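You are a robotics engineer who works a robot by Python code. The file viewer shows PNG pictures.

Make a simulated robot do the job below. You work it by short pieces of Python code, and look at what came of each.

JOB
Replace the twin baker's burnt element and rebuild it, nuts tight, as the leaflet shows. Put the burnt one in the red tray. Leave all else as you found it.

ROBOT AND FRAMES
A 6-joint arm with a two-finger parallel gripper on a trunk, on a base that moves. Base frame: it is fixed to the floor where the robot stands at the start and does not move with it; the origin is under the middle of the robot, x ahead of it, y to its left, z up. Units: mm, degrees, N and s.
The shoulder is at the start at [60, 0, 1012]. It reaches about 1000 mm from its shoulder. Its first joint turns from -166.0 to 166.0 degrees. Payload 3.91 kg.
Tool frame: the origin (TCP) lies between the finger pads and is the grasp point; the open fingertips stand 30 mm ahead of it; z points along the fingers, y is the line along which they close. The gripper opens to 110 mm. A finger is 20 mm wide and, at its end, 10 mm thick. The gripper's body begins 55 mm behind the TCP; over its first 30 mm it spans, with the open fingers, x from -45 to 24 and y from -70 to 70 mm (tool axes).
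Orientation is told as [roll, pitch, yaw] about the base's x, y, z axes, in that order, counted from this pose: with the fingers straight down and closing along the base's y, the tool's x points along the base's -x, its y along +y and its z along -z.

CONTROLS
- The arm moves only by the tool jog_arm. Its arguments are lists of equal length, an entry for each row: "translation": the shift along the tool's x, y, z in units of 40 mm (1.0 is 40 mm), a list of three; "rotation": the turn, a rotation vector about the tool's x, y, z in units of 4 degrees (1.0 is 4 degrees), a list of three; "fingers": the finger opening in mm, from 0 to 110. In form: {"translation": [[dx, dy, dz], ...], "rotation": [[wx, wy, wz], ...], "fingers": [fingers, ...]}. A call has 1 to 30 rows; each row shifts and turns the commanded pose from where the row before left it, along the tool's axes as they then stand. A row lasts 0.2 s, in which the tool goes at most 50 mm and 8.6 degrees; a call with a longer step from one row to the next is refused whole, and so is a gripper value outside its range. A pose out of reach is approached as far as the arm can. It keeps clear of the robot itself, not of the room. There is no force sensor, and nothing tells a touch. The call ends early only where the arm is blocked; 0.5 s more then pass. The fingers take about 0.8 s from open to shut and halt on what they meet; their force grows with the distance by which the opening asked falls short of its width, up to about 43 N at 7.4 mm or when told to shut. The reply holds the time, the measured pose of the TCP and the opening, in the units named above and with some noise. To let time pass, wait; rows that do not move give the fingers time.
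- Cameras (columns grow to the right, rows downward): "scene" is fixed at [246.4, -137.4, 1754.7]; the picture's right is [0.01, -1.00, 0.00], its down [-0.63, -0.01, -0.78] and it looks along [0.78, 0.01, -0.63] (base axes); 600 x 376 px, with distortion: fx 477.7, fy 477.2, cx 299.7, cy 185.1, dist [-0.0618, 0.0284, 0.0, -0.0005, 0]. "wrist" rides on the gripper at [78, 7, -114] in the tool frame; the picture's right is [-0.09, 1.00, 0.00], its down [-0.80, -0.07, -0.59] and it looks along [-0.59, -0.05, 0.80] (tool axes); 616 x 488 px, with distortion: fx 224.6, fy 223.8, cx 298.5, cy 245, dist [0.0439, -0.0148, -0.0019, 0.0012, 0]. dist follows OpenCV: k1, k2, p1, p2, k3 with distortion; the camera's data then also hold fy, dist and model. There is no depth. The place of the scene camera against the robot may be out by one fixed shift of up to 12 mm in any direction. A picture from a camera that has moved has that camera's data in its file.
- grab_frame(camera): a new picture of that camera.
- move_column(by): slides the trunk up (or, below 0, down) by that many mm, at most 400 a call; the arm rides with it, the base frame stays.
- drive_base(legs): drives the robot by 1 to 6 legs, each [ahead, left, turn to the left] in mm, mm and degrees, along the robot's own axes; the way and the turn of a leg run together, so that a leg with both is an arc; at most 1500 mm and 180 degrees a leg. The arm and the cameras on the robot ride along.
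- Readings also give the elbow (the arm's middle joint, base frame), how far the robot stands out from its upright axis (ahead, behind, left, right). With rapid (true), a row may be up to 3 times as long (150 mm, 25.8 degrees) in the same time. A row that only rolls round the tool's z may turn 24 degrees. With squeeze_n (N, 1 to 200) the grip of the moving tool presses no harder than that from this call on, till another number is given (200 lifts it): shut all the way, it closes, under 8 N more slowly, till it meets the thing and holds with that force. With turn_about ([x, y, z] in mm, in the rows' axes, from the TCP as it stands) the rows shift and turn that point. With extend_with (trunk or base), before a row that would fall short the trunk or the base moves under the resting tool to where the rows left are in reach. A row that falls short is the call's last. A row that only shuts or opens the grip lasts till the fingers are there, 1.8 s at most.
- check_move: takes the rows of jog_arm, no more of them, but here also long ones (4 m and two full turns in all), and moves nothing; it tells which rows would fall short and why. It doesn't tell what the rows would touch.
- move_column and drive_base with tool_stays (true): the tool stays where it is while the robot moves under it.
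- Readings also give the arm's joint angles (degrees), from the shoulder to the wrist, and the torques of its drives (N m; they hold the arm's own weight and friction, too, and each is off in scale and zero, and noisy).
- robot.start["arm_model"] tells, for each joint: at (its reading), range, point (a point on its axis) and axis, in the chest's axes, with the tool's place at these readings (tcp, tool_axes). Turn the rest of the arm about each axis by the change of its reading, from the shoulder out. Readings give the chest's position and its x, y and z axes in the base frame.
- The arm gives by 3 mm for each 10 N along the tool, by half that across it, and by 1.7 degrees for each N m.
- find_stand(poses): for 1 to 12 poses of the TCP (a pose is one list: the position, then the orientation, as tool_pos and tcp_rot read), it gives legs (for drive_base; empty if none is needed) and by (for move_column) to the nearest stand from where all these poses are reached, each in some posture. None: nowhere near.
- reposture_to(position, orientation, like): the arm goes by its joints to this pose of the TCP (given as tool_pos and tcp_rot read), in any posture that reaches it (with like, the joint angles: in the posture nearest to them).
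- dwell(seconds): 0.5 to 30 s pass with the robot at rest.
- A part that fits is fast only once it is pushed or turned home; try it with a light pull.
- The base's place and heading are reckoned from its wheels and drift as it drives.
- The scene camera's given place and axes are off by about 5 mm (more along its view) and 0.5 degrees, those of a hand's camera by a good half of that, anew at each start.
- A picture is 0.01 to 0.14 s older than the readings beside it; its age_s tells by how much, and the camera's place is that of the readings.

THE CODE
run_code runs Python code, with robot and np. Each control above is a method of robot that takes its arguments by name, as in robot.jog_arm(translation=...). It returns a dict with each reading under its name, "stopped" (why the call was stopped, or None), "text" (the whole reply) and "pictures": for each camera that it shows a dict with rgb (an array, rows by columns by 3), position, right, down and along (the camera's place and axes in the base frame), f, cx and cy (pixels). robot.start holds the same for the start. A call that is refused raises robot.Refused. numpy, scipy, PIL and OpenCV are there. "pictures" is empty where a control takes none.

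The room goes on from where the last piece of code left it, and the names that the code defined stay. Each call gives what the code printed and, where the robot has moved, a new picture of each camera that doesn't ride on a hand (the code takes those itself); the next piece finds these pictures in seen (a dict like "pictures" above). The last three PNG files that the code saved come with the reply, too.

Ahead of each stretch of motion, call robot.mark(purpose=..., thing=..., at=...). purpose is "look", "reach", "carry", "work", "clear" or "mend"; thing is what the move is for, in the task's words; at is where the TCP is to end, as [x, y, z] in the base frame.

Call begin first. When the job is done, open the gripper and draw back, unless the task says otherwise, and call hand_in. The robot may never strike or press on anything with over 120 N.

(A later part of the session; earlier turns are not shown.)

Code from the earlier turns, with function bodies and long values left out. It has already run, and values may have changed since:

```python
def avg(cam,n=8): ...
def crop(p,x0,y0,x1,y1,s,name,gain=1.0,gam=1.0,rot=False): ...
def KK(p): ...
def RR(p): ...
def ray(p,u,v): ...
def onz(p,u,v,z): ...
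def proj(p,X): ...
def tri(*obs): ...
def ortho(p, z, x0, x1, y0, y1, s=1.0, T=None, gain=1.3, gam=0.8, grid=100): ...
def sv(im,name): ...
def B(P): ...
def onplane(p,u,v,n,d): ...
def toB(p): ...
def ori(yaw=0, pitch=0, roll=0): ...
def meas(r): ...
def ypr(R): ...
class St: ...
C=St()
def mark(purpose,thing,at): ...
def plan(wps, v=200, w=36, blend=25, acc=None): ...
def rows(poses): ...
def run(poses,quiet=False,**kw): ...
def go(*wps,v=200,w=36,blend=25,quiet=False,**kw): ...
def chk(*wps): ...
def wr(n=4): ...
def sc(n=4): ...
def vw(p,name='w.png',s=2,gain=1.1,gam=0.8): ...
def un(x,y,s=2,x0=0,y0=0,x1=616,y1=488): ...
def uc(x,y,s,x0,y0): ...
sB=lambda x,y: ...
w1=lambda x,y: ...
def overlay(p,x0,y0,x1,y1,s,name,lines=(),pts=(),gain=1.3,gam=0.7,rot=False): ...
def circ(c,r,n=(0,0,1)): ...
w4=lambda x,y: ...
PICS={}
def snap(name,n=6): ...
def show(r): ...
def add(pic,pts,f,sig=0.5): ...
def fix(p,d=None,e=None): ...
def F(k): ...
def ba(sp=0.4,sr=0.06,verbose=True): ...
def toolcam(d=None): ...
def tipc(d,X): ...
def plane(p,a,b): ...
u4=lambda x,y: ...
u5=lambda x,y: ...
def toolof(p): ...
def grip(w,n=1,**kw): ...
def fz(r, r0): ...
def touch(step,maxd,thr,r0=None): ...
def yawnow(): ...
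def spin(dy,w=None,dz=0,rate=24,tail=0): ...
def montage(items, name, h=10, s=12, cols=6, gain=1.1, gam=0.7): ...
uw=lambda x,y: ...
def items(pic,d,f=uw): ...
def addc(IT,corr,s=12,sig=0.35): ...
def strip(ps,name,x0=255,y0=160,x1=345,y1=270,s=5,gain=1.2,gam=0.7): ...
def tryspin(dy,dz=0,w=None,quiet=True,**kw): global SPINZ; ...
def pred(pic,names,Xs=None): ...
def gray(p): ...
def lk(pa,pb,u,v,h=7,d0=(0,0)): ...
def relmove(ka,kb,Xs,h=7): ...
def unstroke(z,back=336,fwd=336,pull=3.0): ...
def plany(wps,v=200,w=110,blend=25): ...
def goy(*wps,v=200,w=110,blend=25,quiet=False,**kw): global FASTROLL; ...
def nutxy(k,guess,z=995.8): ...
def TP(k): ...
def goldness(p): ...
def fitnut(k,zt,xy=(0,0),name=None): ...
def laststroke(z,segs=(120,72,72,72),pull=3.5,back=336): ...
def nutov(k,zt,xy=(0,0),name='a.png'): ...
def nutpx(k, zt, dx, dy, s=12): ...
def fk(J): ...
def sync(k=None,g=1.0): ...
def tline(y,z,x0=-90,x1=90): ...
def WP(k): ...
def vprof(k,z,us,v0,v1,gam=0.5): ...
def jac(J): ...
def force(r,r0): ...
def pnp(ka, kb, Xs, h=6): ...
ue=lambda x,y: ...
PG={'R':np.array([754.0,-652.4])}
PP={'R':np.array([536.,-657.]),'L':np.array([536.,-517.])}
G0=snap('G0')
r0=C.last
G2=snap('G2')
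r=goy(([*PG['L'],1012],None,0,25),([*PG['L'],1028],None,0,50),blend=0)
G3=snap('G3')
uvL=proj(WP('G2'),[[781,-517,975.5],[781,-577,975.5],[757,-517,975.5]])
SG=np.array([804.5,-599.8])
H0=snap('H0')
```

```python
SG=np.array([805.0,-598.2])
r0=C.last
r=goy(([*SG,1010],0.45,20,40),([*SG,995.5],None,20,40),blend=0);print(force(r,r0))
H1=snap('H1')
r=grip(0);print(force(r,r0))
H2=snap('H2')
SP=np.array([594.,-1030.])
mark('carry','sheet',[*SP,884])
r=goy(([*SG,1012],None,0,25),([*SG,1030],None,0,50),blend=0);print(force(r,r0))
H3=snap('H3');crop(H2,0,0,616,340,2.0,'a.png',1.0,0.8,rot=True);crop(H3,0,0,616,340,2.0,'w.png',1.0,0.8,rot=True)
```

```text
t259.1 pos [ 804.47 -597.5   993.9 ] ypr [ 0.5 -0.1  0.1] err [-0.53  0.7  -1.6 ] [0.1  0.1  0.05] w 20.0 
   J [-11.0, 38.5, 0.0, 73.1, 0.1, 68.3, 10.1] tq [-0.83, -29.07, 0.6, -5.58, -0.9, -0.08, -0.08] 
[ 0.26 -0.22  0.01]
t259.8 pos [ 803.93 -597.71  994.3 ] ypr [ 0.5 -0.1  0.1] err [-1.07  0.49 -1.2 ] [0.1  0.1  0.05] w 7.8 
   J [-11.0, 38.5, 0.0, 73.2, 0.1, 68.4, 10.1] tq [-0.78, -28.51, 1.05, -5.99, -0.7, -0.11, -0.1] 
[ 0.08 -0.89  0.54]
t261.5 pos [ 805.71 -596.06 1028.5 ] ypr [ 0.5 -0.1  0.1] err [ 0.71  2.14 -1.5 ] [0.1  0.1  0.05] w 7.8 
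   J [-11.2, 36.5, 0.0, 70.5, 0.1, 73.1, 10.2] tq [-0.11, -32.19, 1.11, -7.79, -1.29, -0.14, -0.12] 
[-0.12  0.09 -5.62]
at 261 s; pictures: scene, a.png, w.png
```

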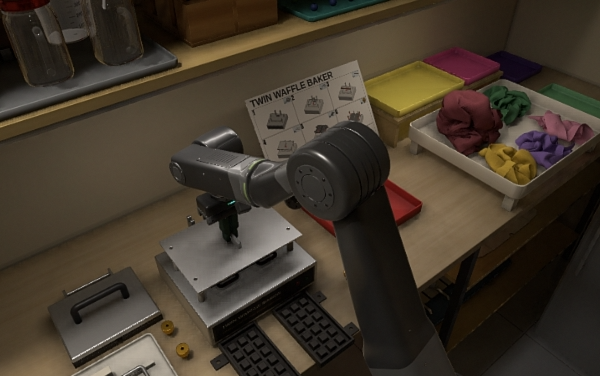

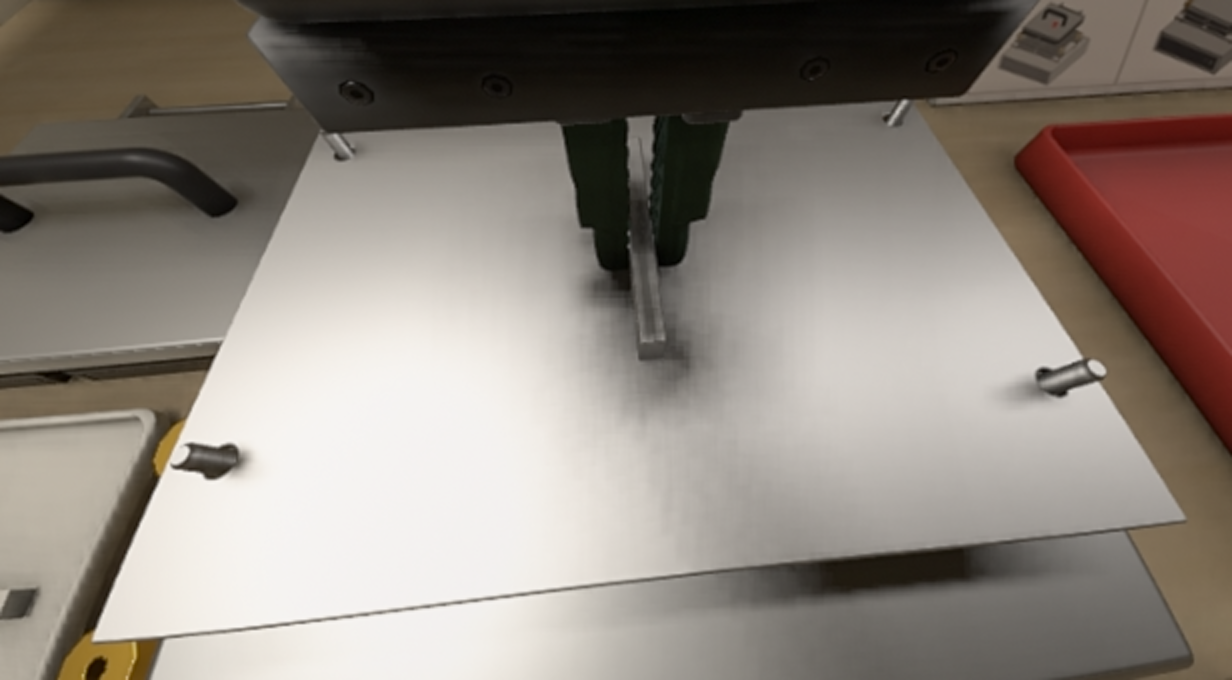

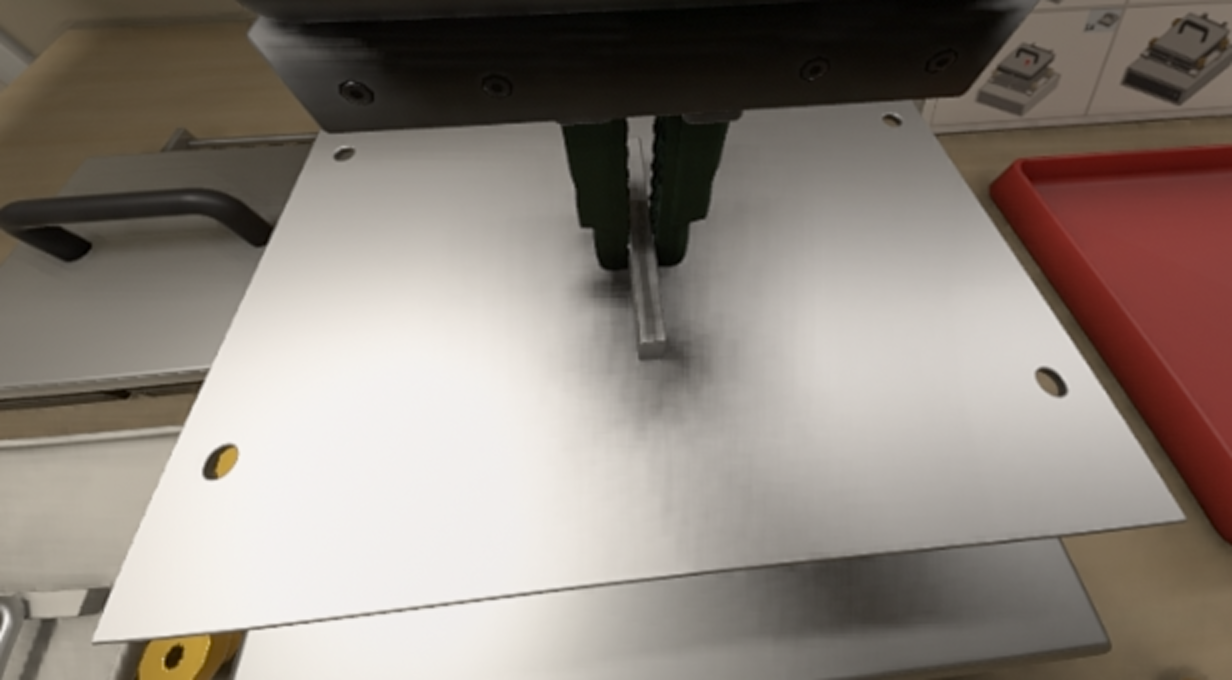

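```python
goy(([770,-640,1034],None,0,150),([605,-1015,1010],None,0,210),([*SP,905],None,0,130),([*SP,889],None,0,45),blend=30)
H4=snap('H4');crop(H4,0,0,616,340,2.0,'w.png',1.0,0.8,rot=True)
touch(1.5,9,4)
S6=sc(10);PICS['S6']=S6;crop(S6,145,185,325,355,7,'a.png',1.4,0.75)
```

```text
t266.2 pos [  593.16 -1030.34   886.4 ] ypr [ 0.4 -0.2  0.3] err [-0.84 -0.34 -2.6 ] [ 0.3   0.2  -0.05] w 7.8 
   J [41.7, 44.0, 0.0, 84.3, 0.0, 51.7, -42.6] tq [-0.86, -31.81, 0.88, -6.15, -1.03, -0.12, -0.06] 
z 887.5 dz -1.4 F 5.0 [0.0, -28.79, 0.85, -5.19, -0.92, -0.24, 0.12] 7.8
at 267 s; pictures: scene, w.png, a.png
```

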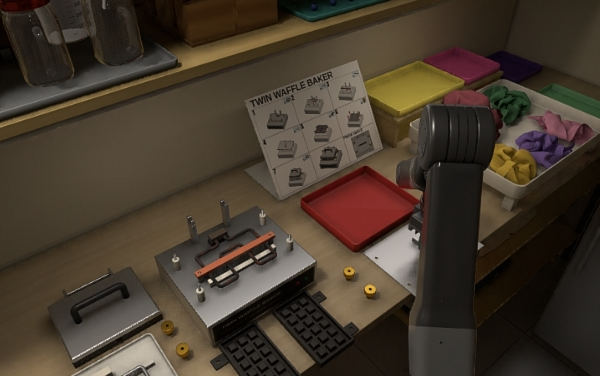

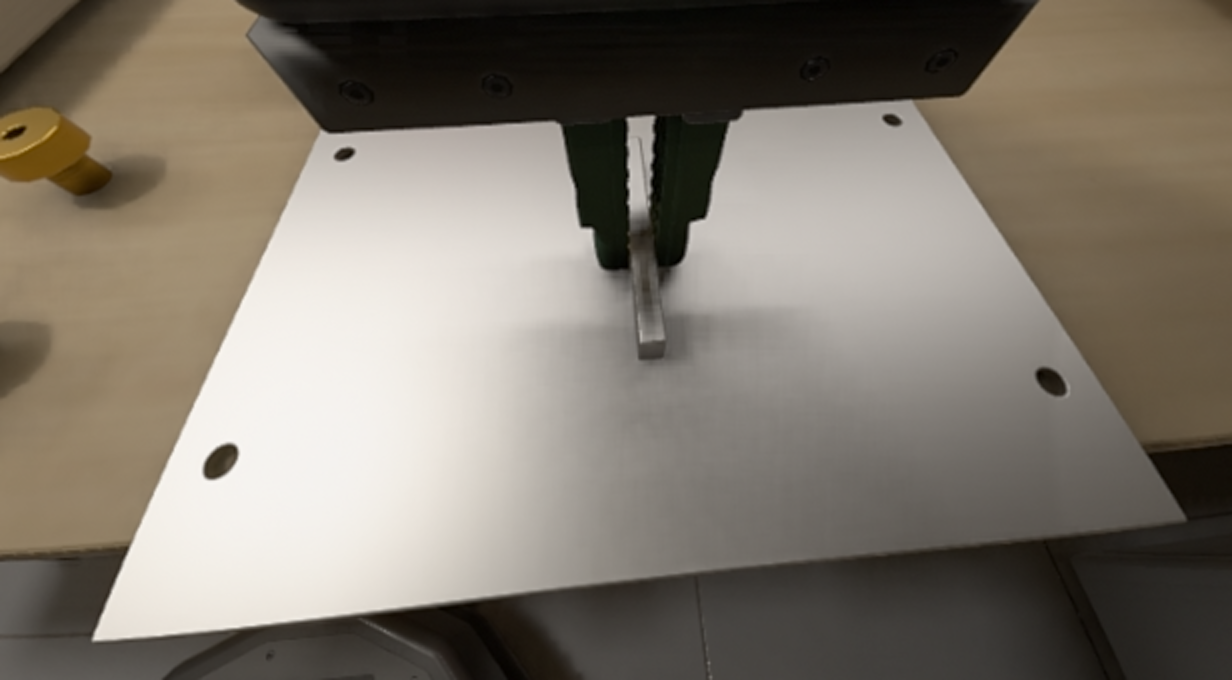

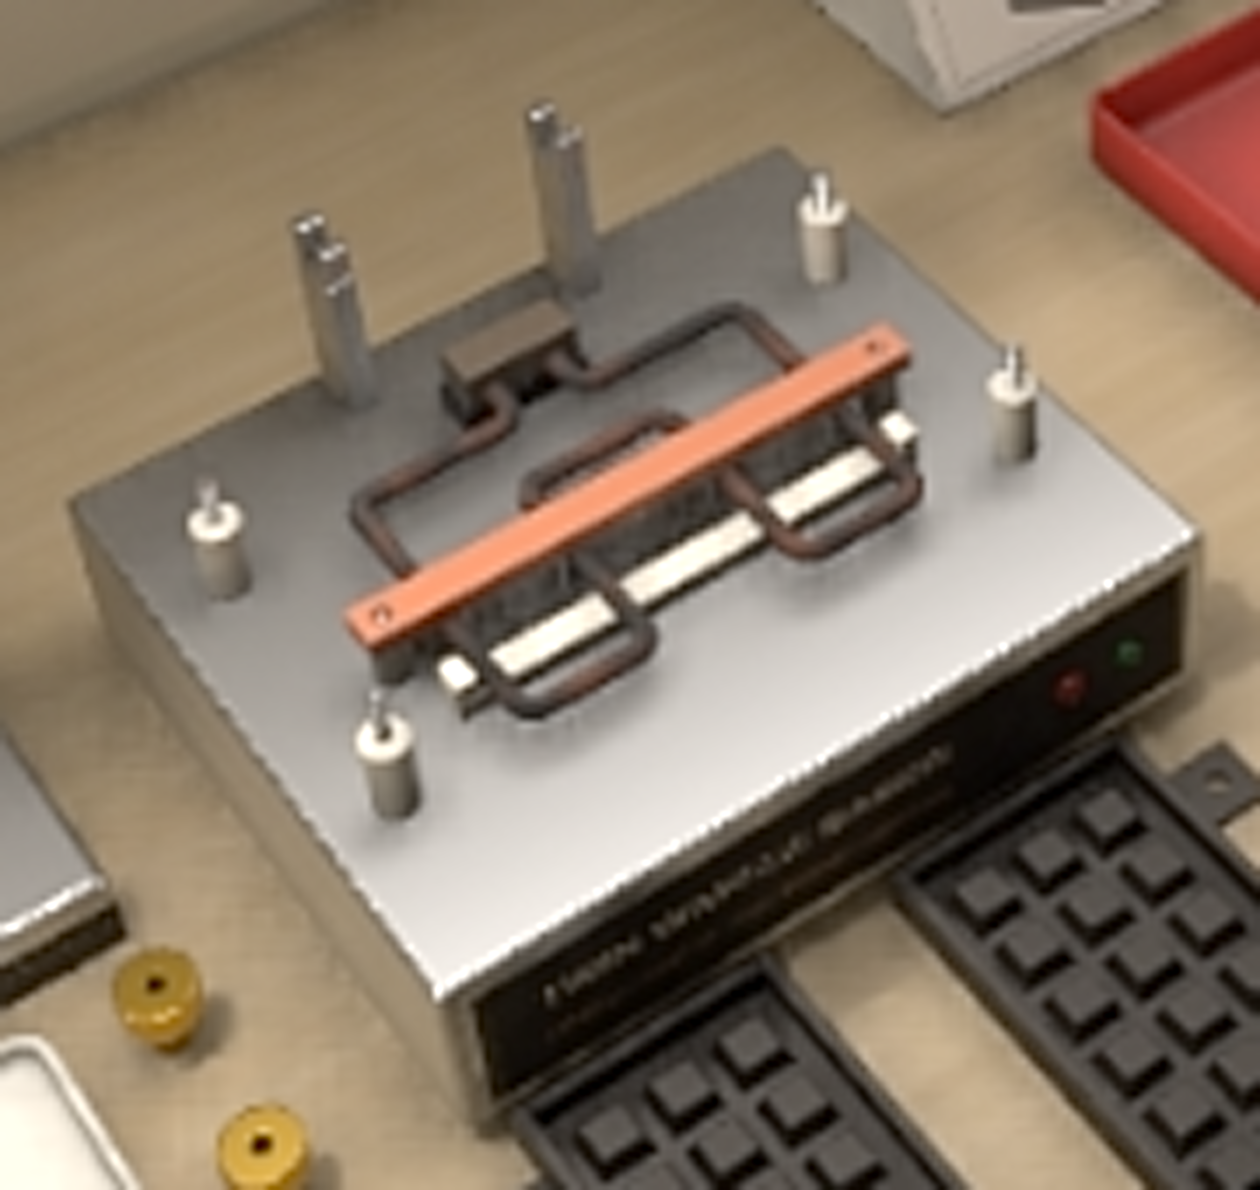

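```python
H5=snap('H5')
SPZ=C.p[2]
mark('clear','sheet',[*SP,930])
grip(26,quiet=True)
H6=snap('H6')
fs=fix(S6)
print(onz(fs,*uc(380,613,7,145,185),955),onz(fs,*uc(873,347,7,145,185),955))
mark('reach','bar',[792,-599,978])
goy(([*SP,925],None,26,120),([640,-950,1020],None,32),([815,-610,1050],20,34),blend=30,v=220)
I0=snap('I0');sync('I0',0.8);I0['cmd']=(C.p.copy(),C.R.copy());crop(I0,0,0,616,340,2.6,'w.png',1.1,0.7,rot=True)
```

```text
[ 795.75 -504.95  955.  ] [ 796.81 -693.31  955.  ]
t271.8 pos [ 815.64 -609.04 1050.3 ] ypr [19.8 -0.  -0.1] err [0.64 0.96 0.3 ] [-0.09 -0.03 -0.2 ] w 33.6 
   J [-9.8, 36.5, 0.0, 66.8, -0.1, 76.7, -10.4] tq [-0.26, -28.82, 1.13, -6.67, -0.88, -0.07, -0.16] 
sync [0.68 0.81 0.08] [-0.04  0.01 -0.07]
at 272 s; pictures: scene, w.png
```

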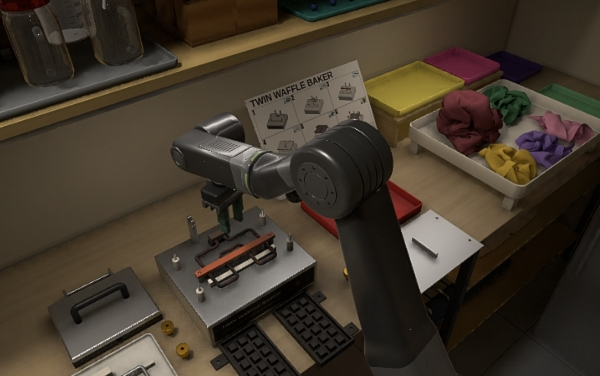

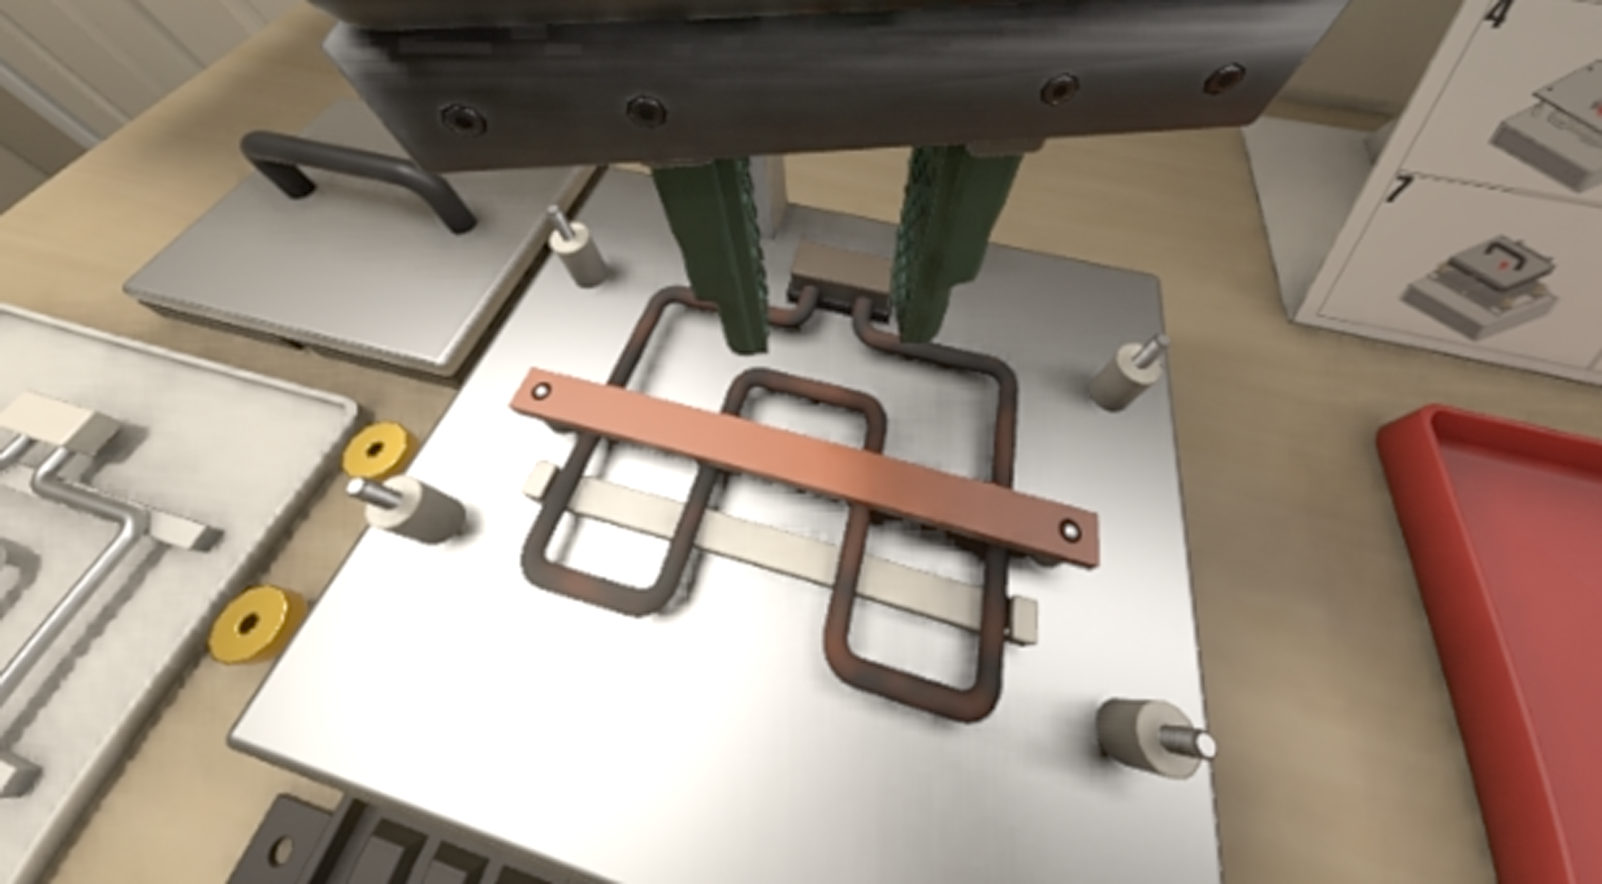

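```python
goy(([796,-599,1008],90.6,34),v=80)
I1=snap('I1');sync('I1',0.5);I1['cmd']=(C.p.copy(),C.R.copy());crop(I1,0,0,616,340,2.6,'w.png',1.1,0.7,rot=True)
```

```text
t274.1 pos [ 795.15 -600.4  1007.  ] ypr [90.9  0.3 -0.3] err [-0.85 -1.4  -1.  ] [ 0.33 -0.26  0.3 ] w 33.6 
   J [-11.1, 36.5, 0.0, 74.3, 0.3, 68.9, -80.3] tq [-1.4, -27.26, 0.83, -6.38, -1.03, -0.03, -0.02] 
sync [-0.17 -0.37 -0.58] [ 0.08 -0.05  0.08]
at 274 s; pictures: scene, w.png
```

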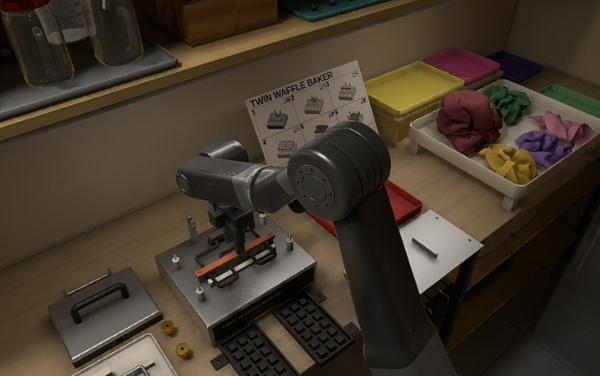

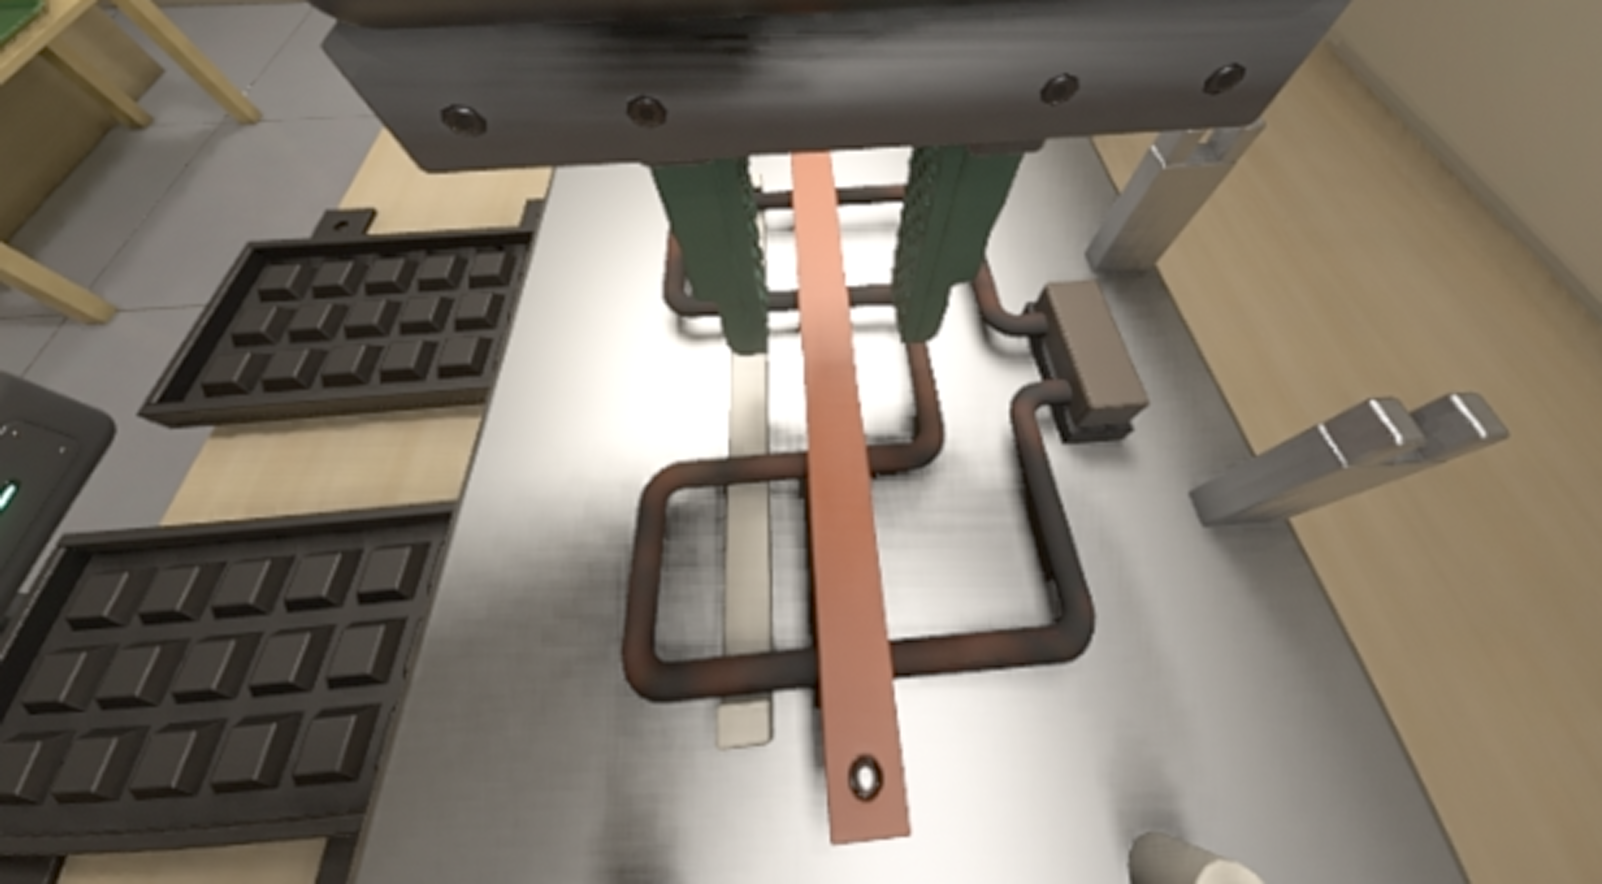

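```python
IT=items('I0',dict(pinL=(542,390),pinR=(1070,530),barRB=(1098,514),barRF=(1098,562),barLB=(532,368),barLF=(511,404),blkLB=(800,242),blkLF=(792,273),stopRB=(1036,599),stopRF=(1037,641),studFL=(355,486),studFR=(1206,745),studBR=(1162,340),studBL=(552,210)))+\
   items('I1',dict(pinR=(866,777),barRB=(911,835),barRF=(832,843),blkLB=(1096,280),blkLF=(1046,284),blkRB=(1147,402),blkRF=(1087,406),stopRB=(772,742),stopRF=(718,748),forkRB=(1484,415)))
montage(IT,'a.png',gain=1.2)
crop(I1,160,150,250,240,11,'b.png',1.6,0.7,rot=True)
crop(I0,250,200,330,265,12,'c.png',1.6,0.7,rot=True)
```

```text
at 274 s; pictures: a.png, b.png, c.png
```

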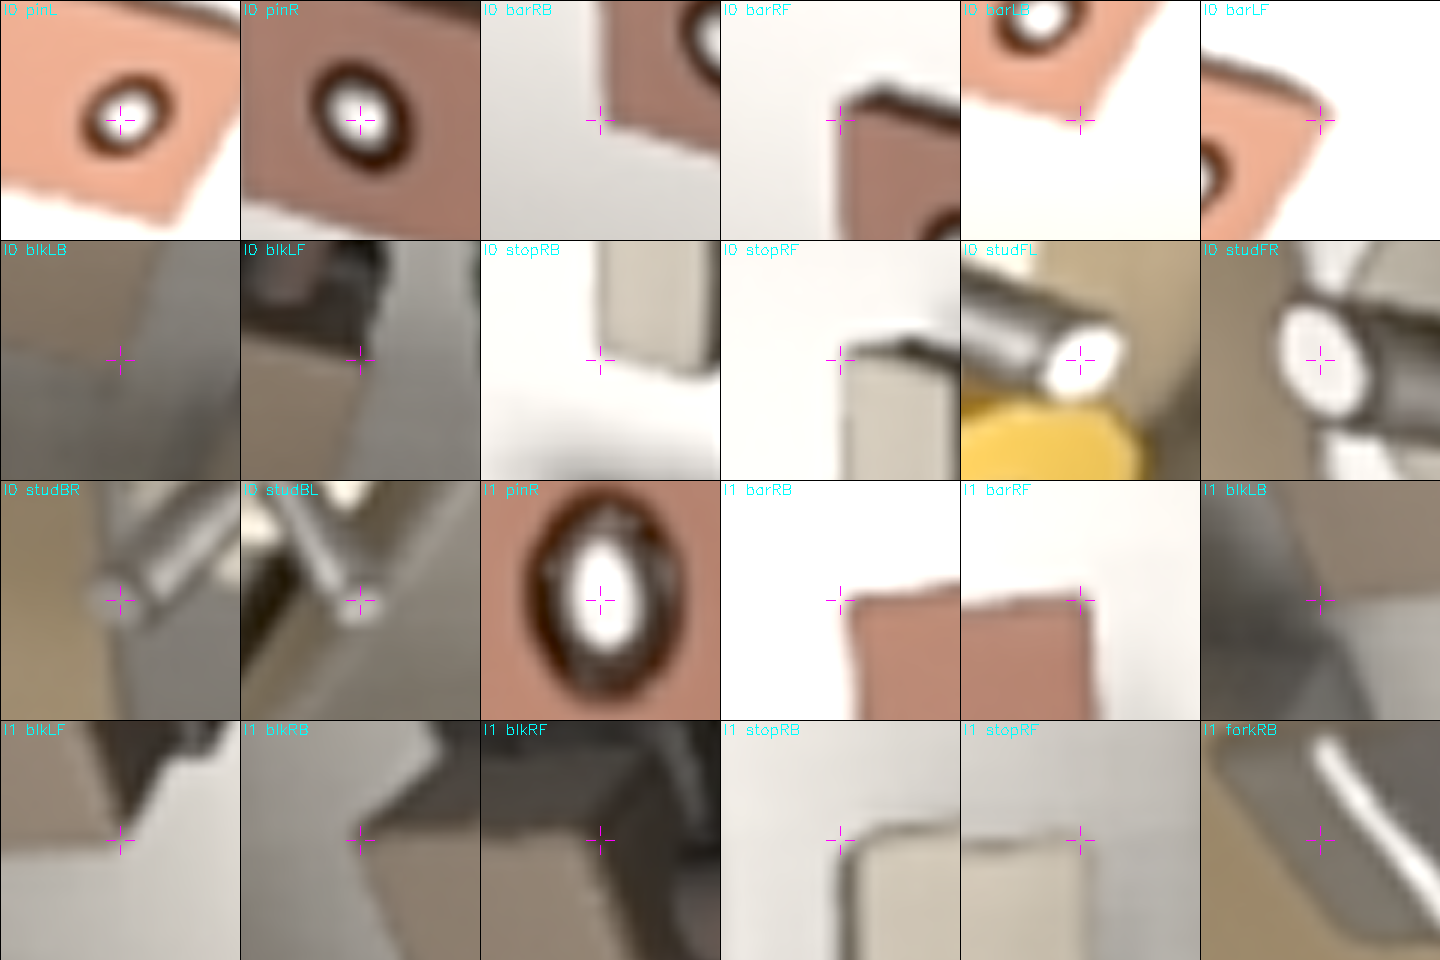

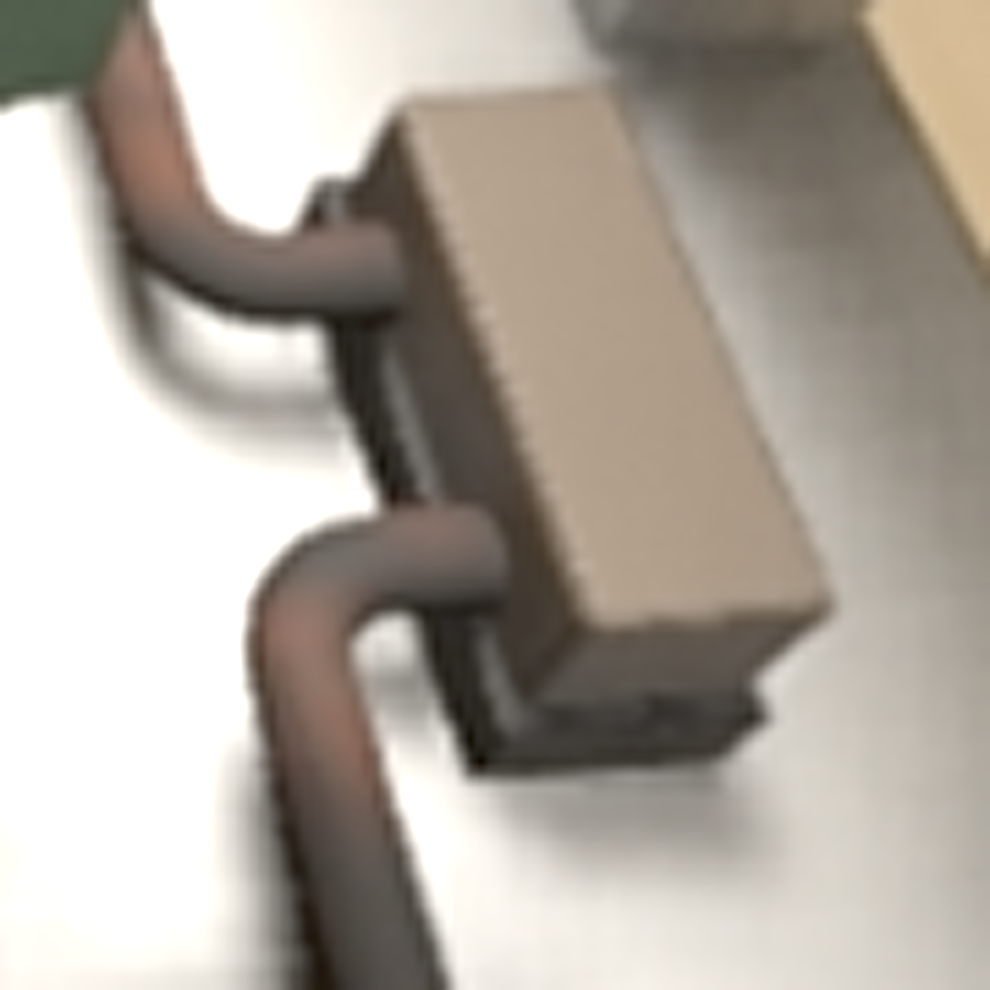

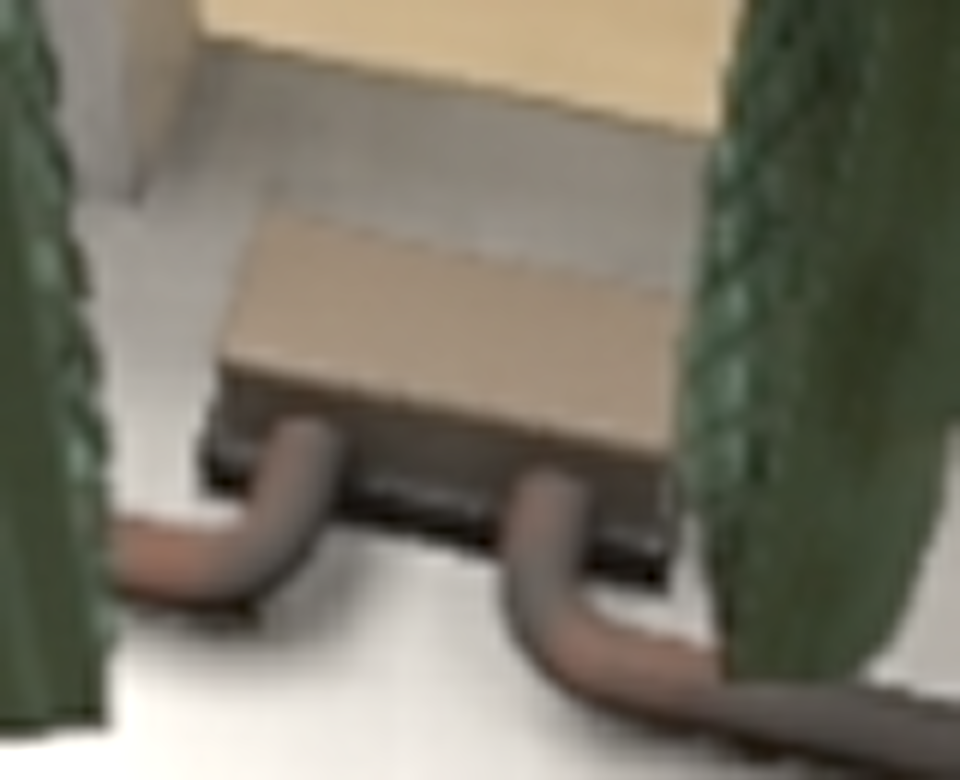

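```python
addc(IT,[(6,-3),(0,-2),(2,2),(-3,-14),(10,8),(17,-3),(2,15,.6),(7,8),(0,-2,.6),(2,-3,.6),(3,3),(3,2),(-3,2),(-3,6),
(4,-5),(2,-3),(10,-8),(5,2),(5,5),(-5,-5),(-5,-15),(15,-3,.6),(10,0,.6),None])
add('S6',dict(pinL=(380,613),pinR=(873,347),blkLB=(443,353),blkLF=(470,385),blkRB=(552,300),blkRF=(578,328),baseFL=(440,995),baseFR=(1195,535),red=(1070,690),green=(1130,652)),lambda x,y:uc(x,y,7,145,185),0.6)
add('I0',dict(leafBL=(1291,322)),uw,0.8)
add('H0',dict(studFL=(311,607),studFR=(1333,509),studBL=(459,222),studBR=(1143,178),sheetFL=(219,816),sheetFR=(1439,680),leafBL=(1194,166)),uw,0.5)
add('G0',dict(studFL=(455,277),studFR=(1079,231),sheetFL=(414,390),sheetFR=(1145,327)),ue,0.5)
add('E0',dict(studFR=(716,413),studBL=(100,185),sheetFR=(779,556),finBL=(381,188),finBR=(398,187)),ue,0.5)
add('B2',dict(studBL=(435,590)),ue,0.5)
ba(sp=0.8,sr=0.12)
for k in('I0','I1'): print(k,F(k)['position']-WP(k)['position'])
sv(ortho(WP('I1'),956,740,900,-720,-560,7,gain=1.0,gam=0.7,grid=10),'a.png')
```

```text
wrist [ 2.02 -3.06  1.34 -0.1   0.09 -0.21] sd [0.34 0.72 0.89 0.12 0.1  0.1 ]
scene [-1.33 -3.99  6.87 -0.06  0.38  0.81] sd [4.09 3.8  3.4  0.18 0.21 0.19]
{'B2': 0.12, 'E0': 0.44, 'G0': 0.29, 'H0': 0.26, 'I0': 0.23, 'I1': 0.09, 'N0': 0.16, 'N1': 0.17, 'S': 0.33, 'S6': 0.26, 'W1': 0.4, 'W2': 0.2, 'W4': 0.21, 'W5': 0.39}
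barRB [ 803.84 -701.96  955.58] [0.71 0.87 2.48]
barRF [ 788.33 -701.91  956.4 ] [0.59 0.86 2.38]
baseFL [ 682.6  -457.83  926.56] [0.69 0.88 1.62]
baseFR [ 685.87 -743.06  925.41] [0.73 0.77 1.68]
blkLB [ 886.08 -577.51  954.03] [1.26 0.85 2.03]
blkLF [ 868.94 -578.12  954.24] [1.12 0.72 2.02]
blkRB [ 886.03 -620.26  954.15] [1.55 0.89 2.54]
blkRF [ 868.87 -620.69  953.14] [1.3  0.86 2.46]
finBL [ 845.72 -595.51  977.52] [0.48 0.52 1.24]
finBR [ 845.84 -603.01  978.38] [0.48 0.5  1.22]
forkRB [ 922.62 -643.6  1001.82] [0.57 0.84 1.29]
forkRF [ 905.57 -643.95 1001.67] [0.55 0.8  1.29]
green [ 679.75 -710.25  895.53] [0.73 0.73 1.78]
leafBL [ 976.08 -849.95  854.11] [1.06 1.06 1.61]
leafBR [  965.22 -1255.05   869.26] [12.16 10.7  10.91]
lidBL [ 885.86 -501.13 1010.34] [1.69 0.99 1.91]
lidBR [ 888.86 -696.36 1009.73] [1.03 0.63 1.83]
lidFL [ 722.84 -503.79 1011.02] [0.77 1.02 1.73]
lidFR [ 725.79 -697.24 1009.84] [0.57 0.55 1.31]
nBL0 [ 859.31 -480.9   995.72] [0.5  0.51 1.26]
nBR0 [ 861.92 -717.03  996.6 ] [0.58 0.62 1.25]
nFL0 [ 749.75 -482.01  996.46] [0.53 0.53 1.38]
nFR0 [ 750.65 -717.2   997.74] [2.16 1.65 4.2 ]
pinL [ 794.34 -505.84  955.51] [0.74 1.09 2.08]
pinR [ 795.98 -693.22  956.56] [0.62 0.75 2.15]
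plLBL [ 889.18 -498.6   980.79] [0.53 0.55 1.4 ]
plLBR [ 890.3  -593.11  978.86] [0.51 0.69 1.36]
plRBL [ 890.27 -604.53  979.88] [0.55 1.   1.55]
plRBR [ 891.18 -699.17  978.98] [0.61 1.01 1.41]
red [ 679.65 -685.47  894.94] [0.71 0.69 1.79]
sheetBL [ 893.92 -466.37  963.18] [0.57 0.57 1.54]
sheetBR [ 896.48 -730.05  963.62] [0.66 0.76 1.4 ]
sheetFL [ 714.98 -468.7   962.22] [0.54 0.8  1.47]
sheetFR [ 717.41 -732.28  960.93] [0.57 0.65 1.32]
stopRB [ 776.03 -687.01  944.86] [0.57 0.75 2.8 ]
stopRF [ 764.75 -686.91  947.29] [0.55 0.74 2.68]
studBL [ 859.49 -480.29  975.47] [0.7  0.77 1.46]
studBR [ 863.02 -718.32  973.95] [1.77 1.43 2.52]
studFL [ 749.3  -480.66  975.11] [0.54 0.87 1.55]
studFR [ 751.62 -718.67  975.07] [0.55 0.66 1.38]
I0 [ 0.56  0.74 -0.04]
I1 [ 0.4   0.16 -1.55]
at 274 s; pictures: a.png
```

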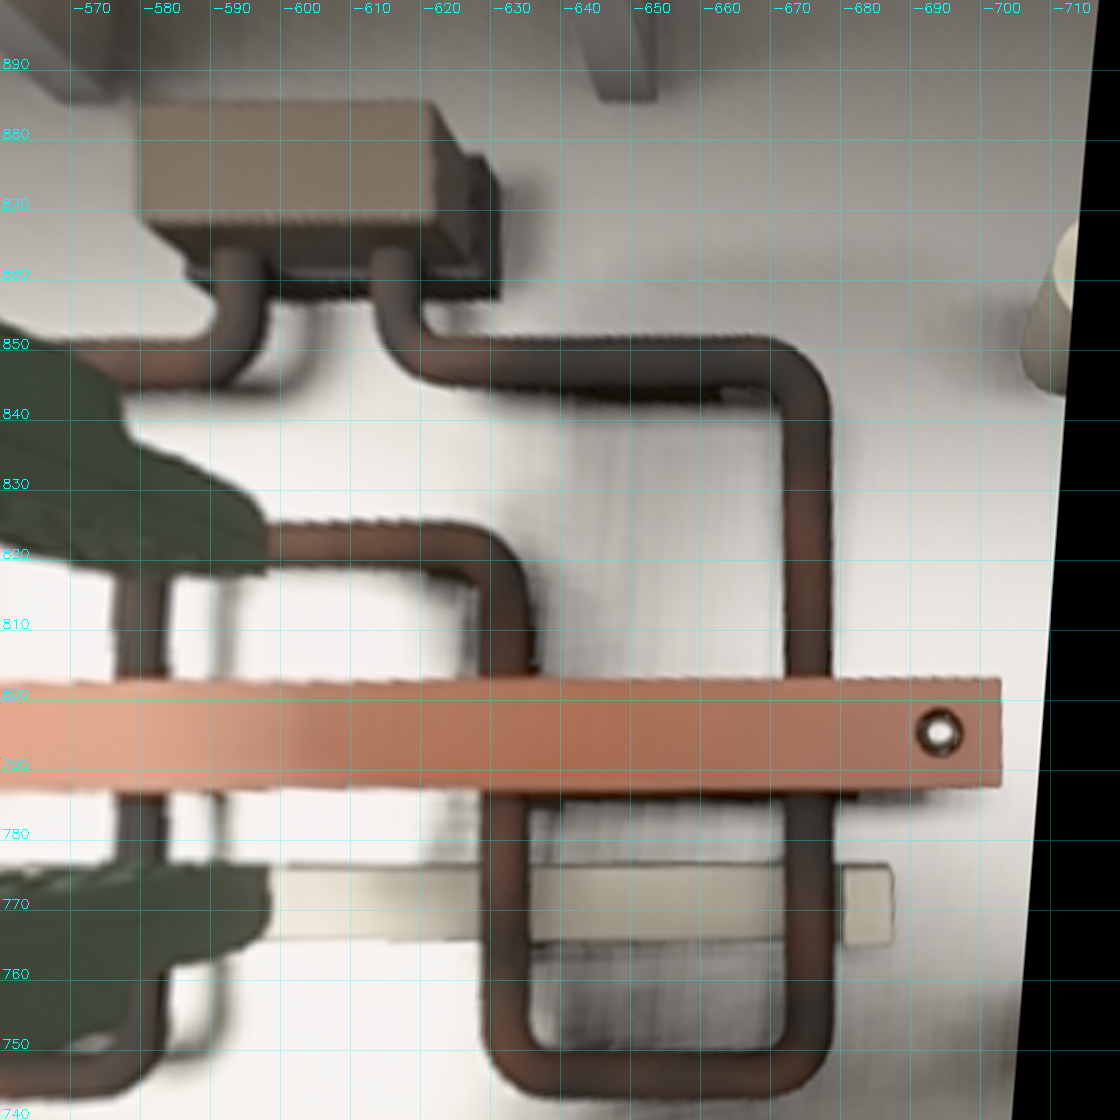

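```python
BG=np.array([794.9,-599.6])
r0=C.last
r=goy(([*BG,992],90.55,26,60),([*BG,981],None,26,35),blend=0);print(force(r,r0))
I2=snap('I2')
r=grip(0);print(force(r,r0))
I3=snap('I3')
BP=np.array([705.,-600.5])
mark('carry','bar',[*BP,956])
r=goy(([*BG,992],None,0,25),([*BG,1010],None,0,60),blend=0);print(force(r,r0))
I4=snap('I4');crop(I3,0,0,616,340,2.0,'a.png',1.1,0.7,rot=True);crop(I4,0,0,616,340,2.0,'w.png',1.1,0.7,rot=True)
```

```text
t275.2 pos [ 795.27 -599.74  979.2 ] ypr [90.4  0.1  0. ] err [ 0.37 -0.14 -1.8 ] [ 0.05  0.09 -0.15] w 25.6 
   J [-11.1, 38.3, 0.0, 76.3, 0.2, 65.4, -79.8] tq [-0.72, -27.69, 0.76, -5.53, -0.99, -0.16, -0.01] 
[-0.19  0.28  1.  ]
t275.9 pos [ 794.9  -599.58  979.5 ] ypr [90.4  0.1  0.1] err [-0.    0.02 -1.5 ] [ 0.05  0.19 -0.15] w 14.9 
   J [-11.1, 38.2, 0.0, 76.3, 0.1, 65.5, -79.8] tq [-0.73, -28.42, 0.86, -5.32, -1.0, -0.09, -0.02] 
[0.28 0.26 0.17]
t277.1 pos [ 794.4  -599.57 1009.7 ] ypr [90.4  0.1  0.1] err [-0.5   0.03 -0.3 ] [ 0.05  0.19 -0.15] w 14.9 
   J [-11.0, 36.2, 0.0, 74.1, 0.1, 69.6, -79.8] tq [0.12, -27.17, 0.97, -6.52, -0.88, 0.02, -0.19] 
[0.17 0.18 0.65]
at 277 s; pictures: scene, a.png, w.png
```

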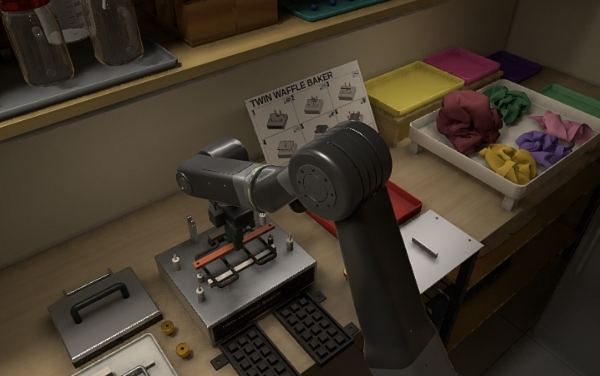

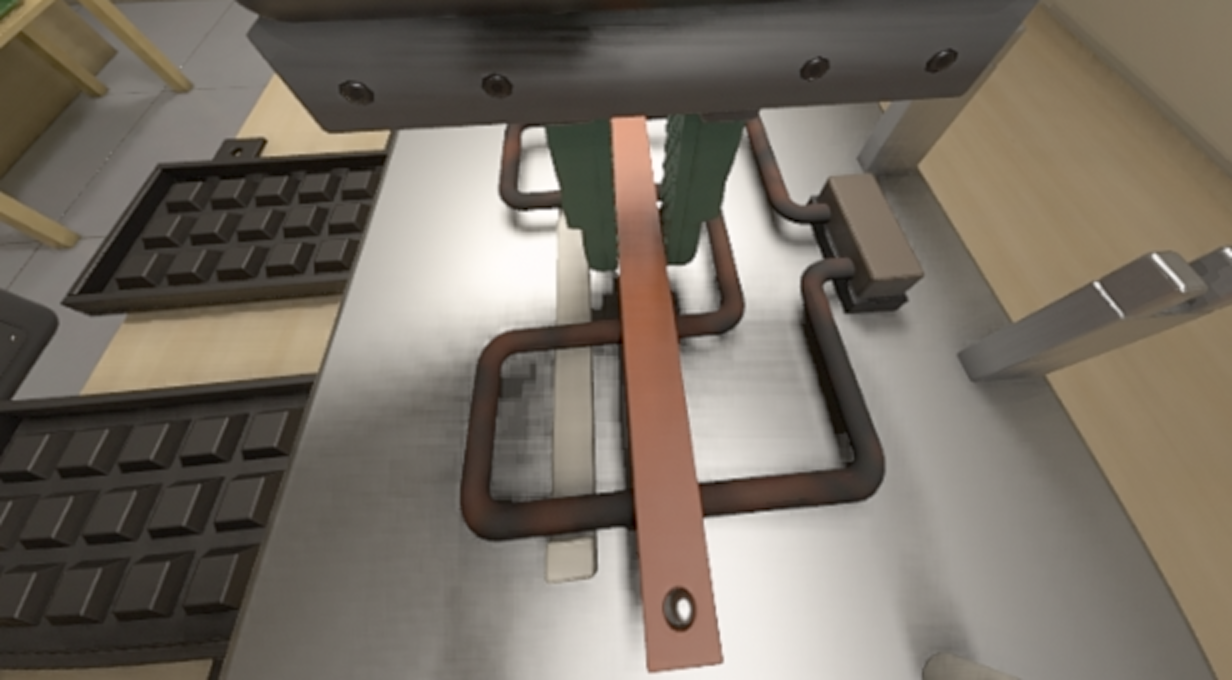

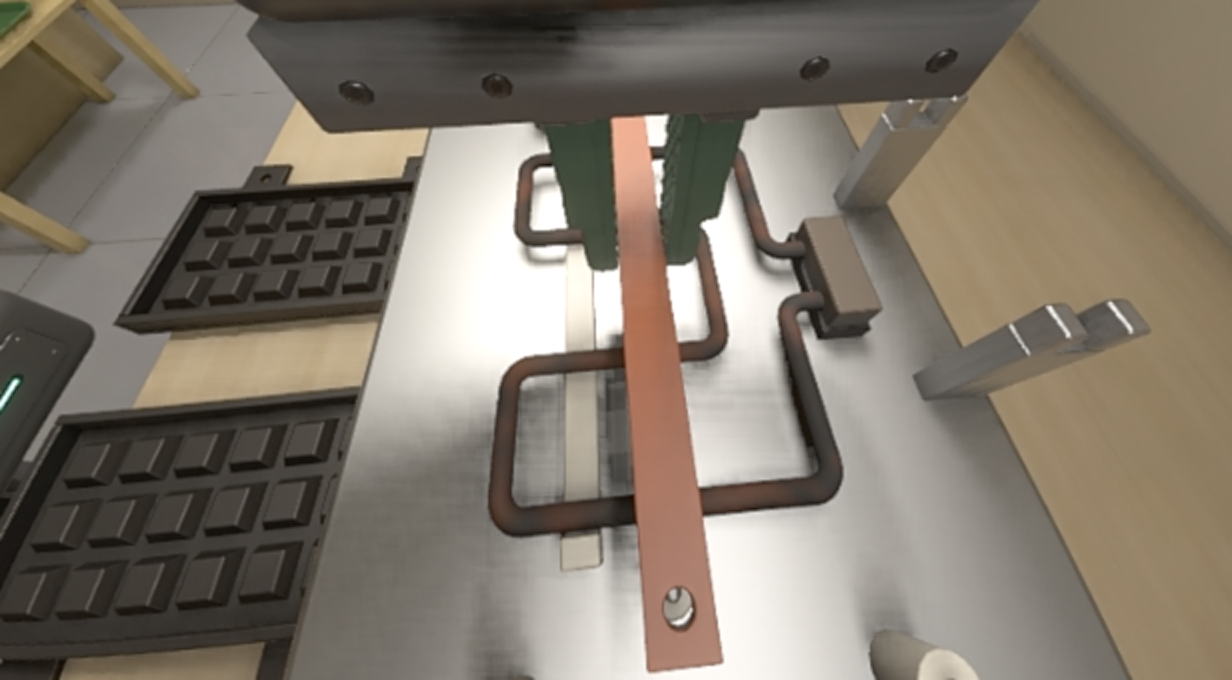

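```python
goy(([780,-599.8,1014],None,0,80),([*BP,1008],None,0,130),([*BP,972],None,0,90),([*BP,959.5],None,0,35),blend=12)
I5=snap('I5');crop(I5,0,0,616,340,2.6,'w.png',1.1,0.7,rot=True)
touch(1.2,6,3)
```

```text
t279.0 pos [ 705.09 -599.18  961.5 ] ypr [90.4  0.1  0.1] err [0.09 1.32 2.  ] [ 0.05  0.19 -0.15] w 14.9 
   J [-13.1, 30.2, 0.0, 93.6, 0.1, 56.2, -77.8] tq [0.23, -20.32, 0.81, -2.69, -0.43, 0.06, -0.33] 
z 958.3 dz 3.2 F 7.5 [-0.92, -15.74, 0.86, -1.39, -0.37, -0.13, 0.21] 14.9
at 279 s; pictures: scene, w.png
```

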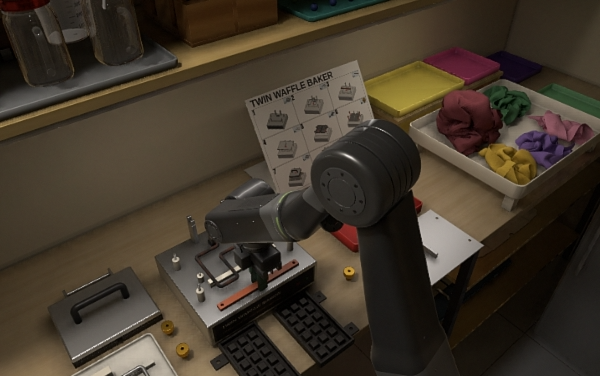

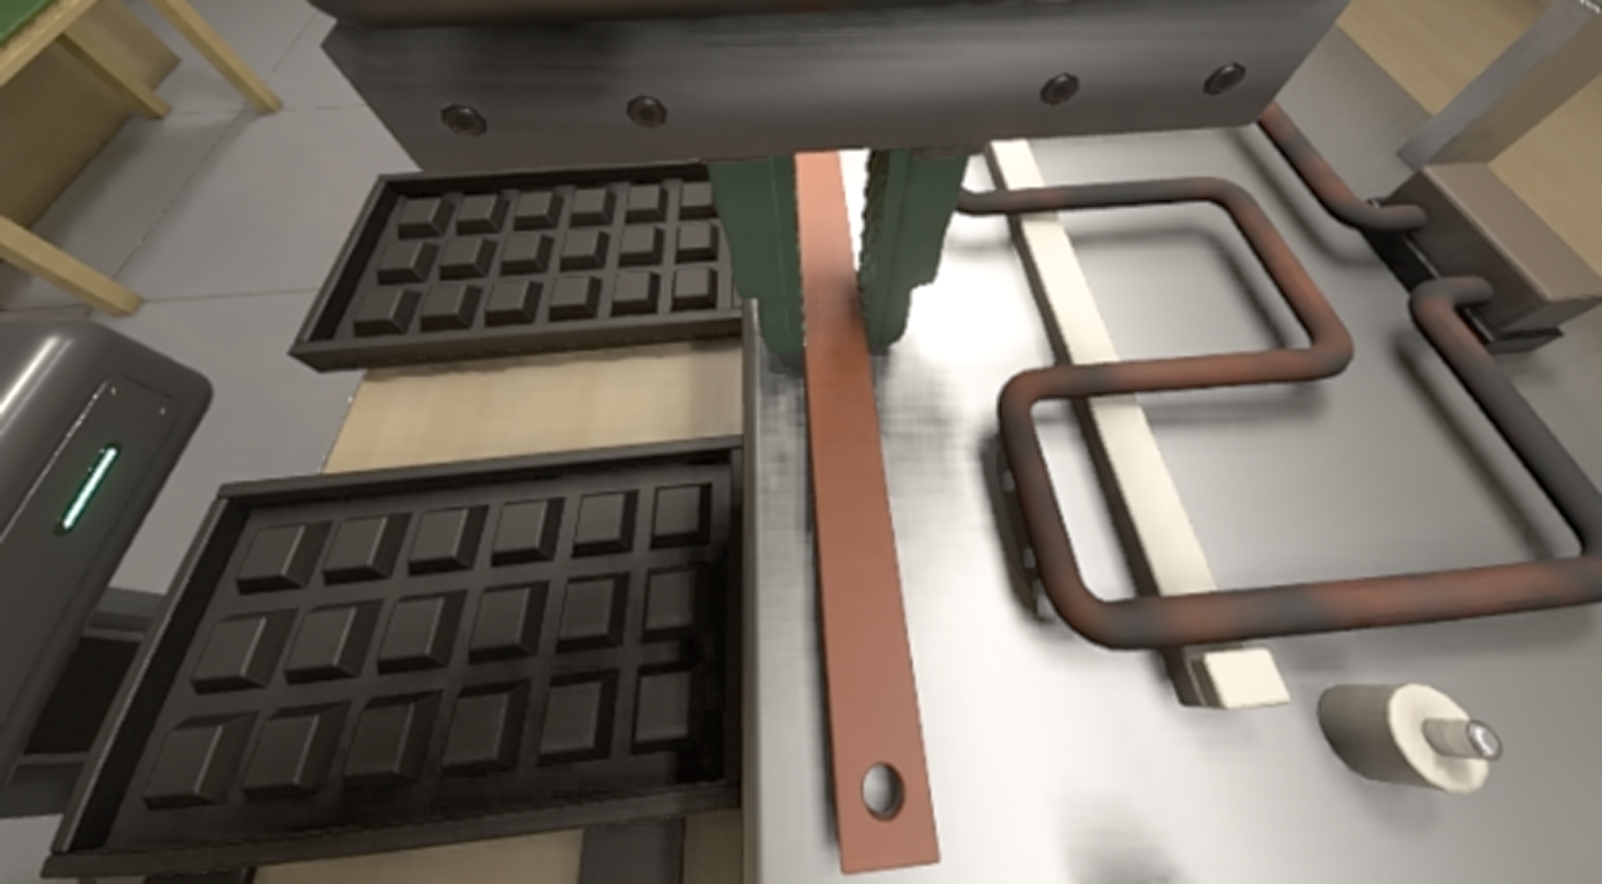

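```python
BPZ=961.5
mark('clear','bar',[*BP,1000])
run([(np.array([*BP,961.]),C.R,0)],quiet=True)
grip(28,quiet=True)
I6=snap('I6')
EG=np.array([877.4,-599.2])
mark('reach','burnt element',[*EG,973])
goy(([*BP,1000],None,28,120),([740,-600,1035],70,36),([*EG,1035],8,54),([*EG,1005],0.55,54,70),blend=20,v=200)
J0=snap('J0');sync('J0',0.5);J0['cmd']=(C.p.copy(),C.R.copy());crop(J0,0,0,616,340,2.6,'w.png',1.1,0.7,rot=True)
sv(ortho(WP('J0'),954,840,910,-650,-550,12,gain=1.4,gam=0.7,grid=10),'a.png')
```

```text
t284.0 pos [ 876.53 -599.1  1001.7 ] ypr [0.5 0.2 0.1] err [-0.87  0.1  -3.3 ] [ 0.19 -0.15 -0.05] w 53.7 
   J [-9.7, 46.6, 0.0, 57.2, 0.1, 76.0, 8.8] tq [-0.62, -32.24, 0.87, -6.81, -1.05, -0.11, -0.05] 
sync [-0.29  0.34 -1.35] [ 0.05 -0.03 -0.  ]
at 284 s; pictures: scene, w.png, a.png
```

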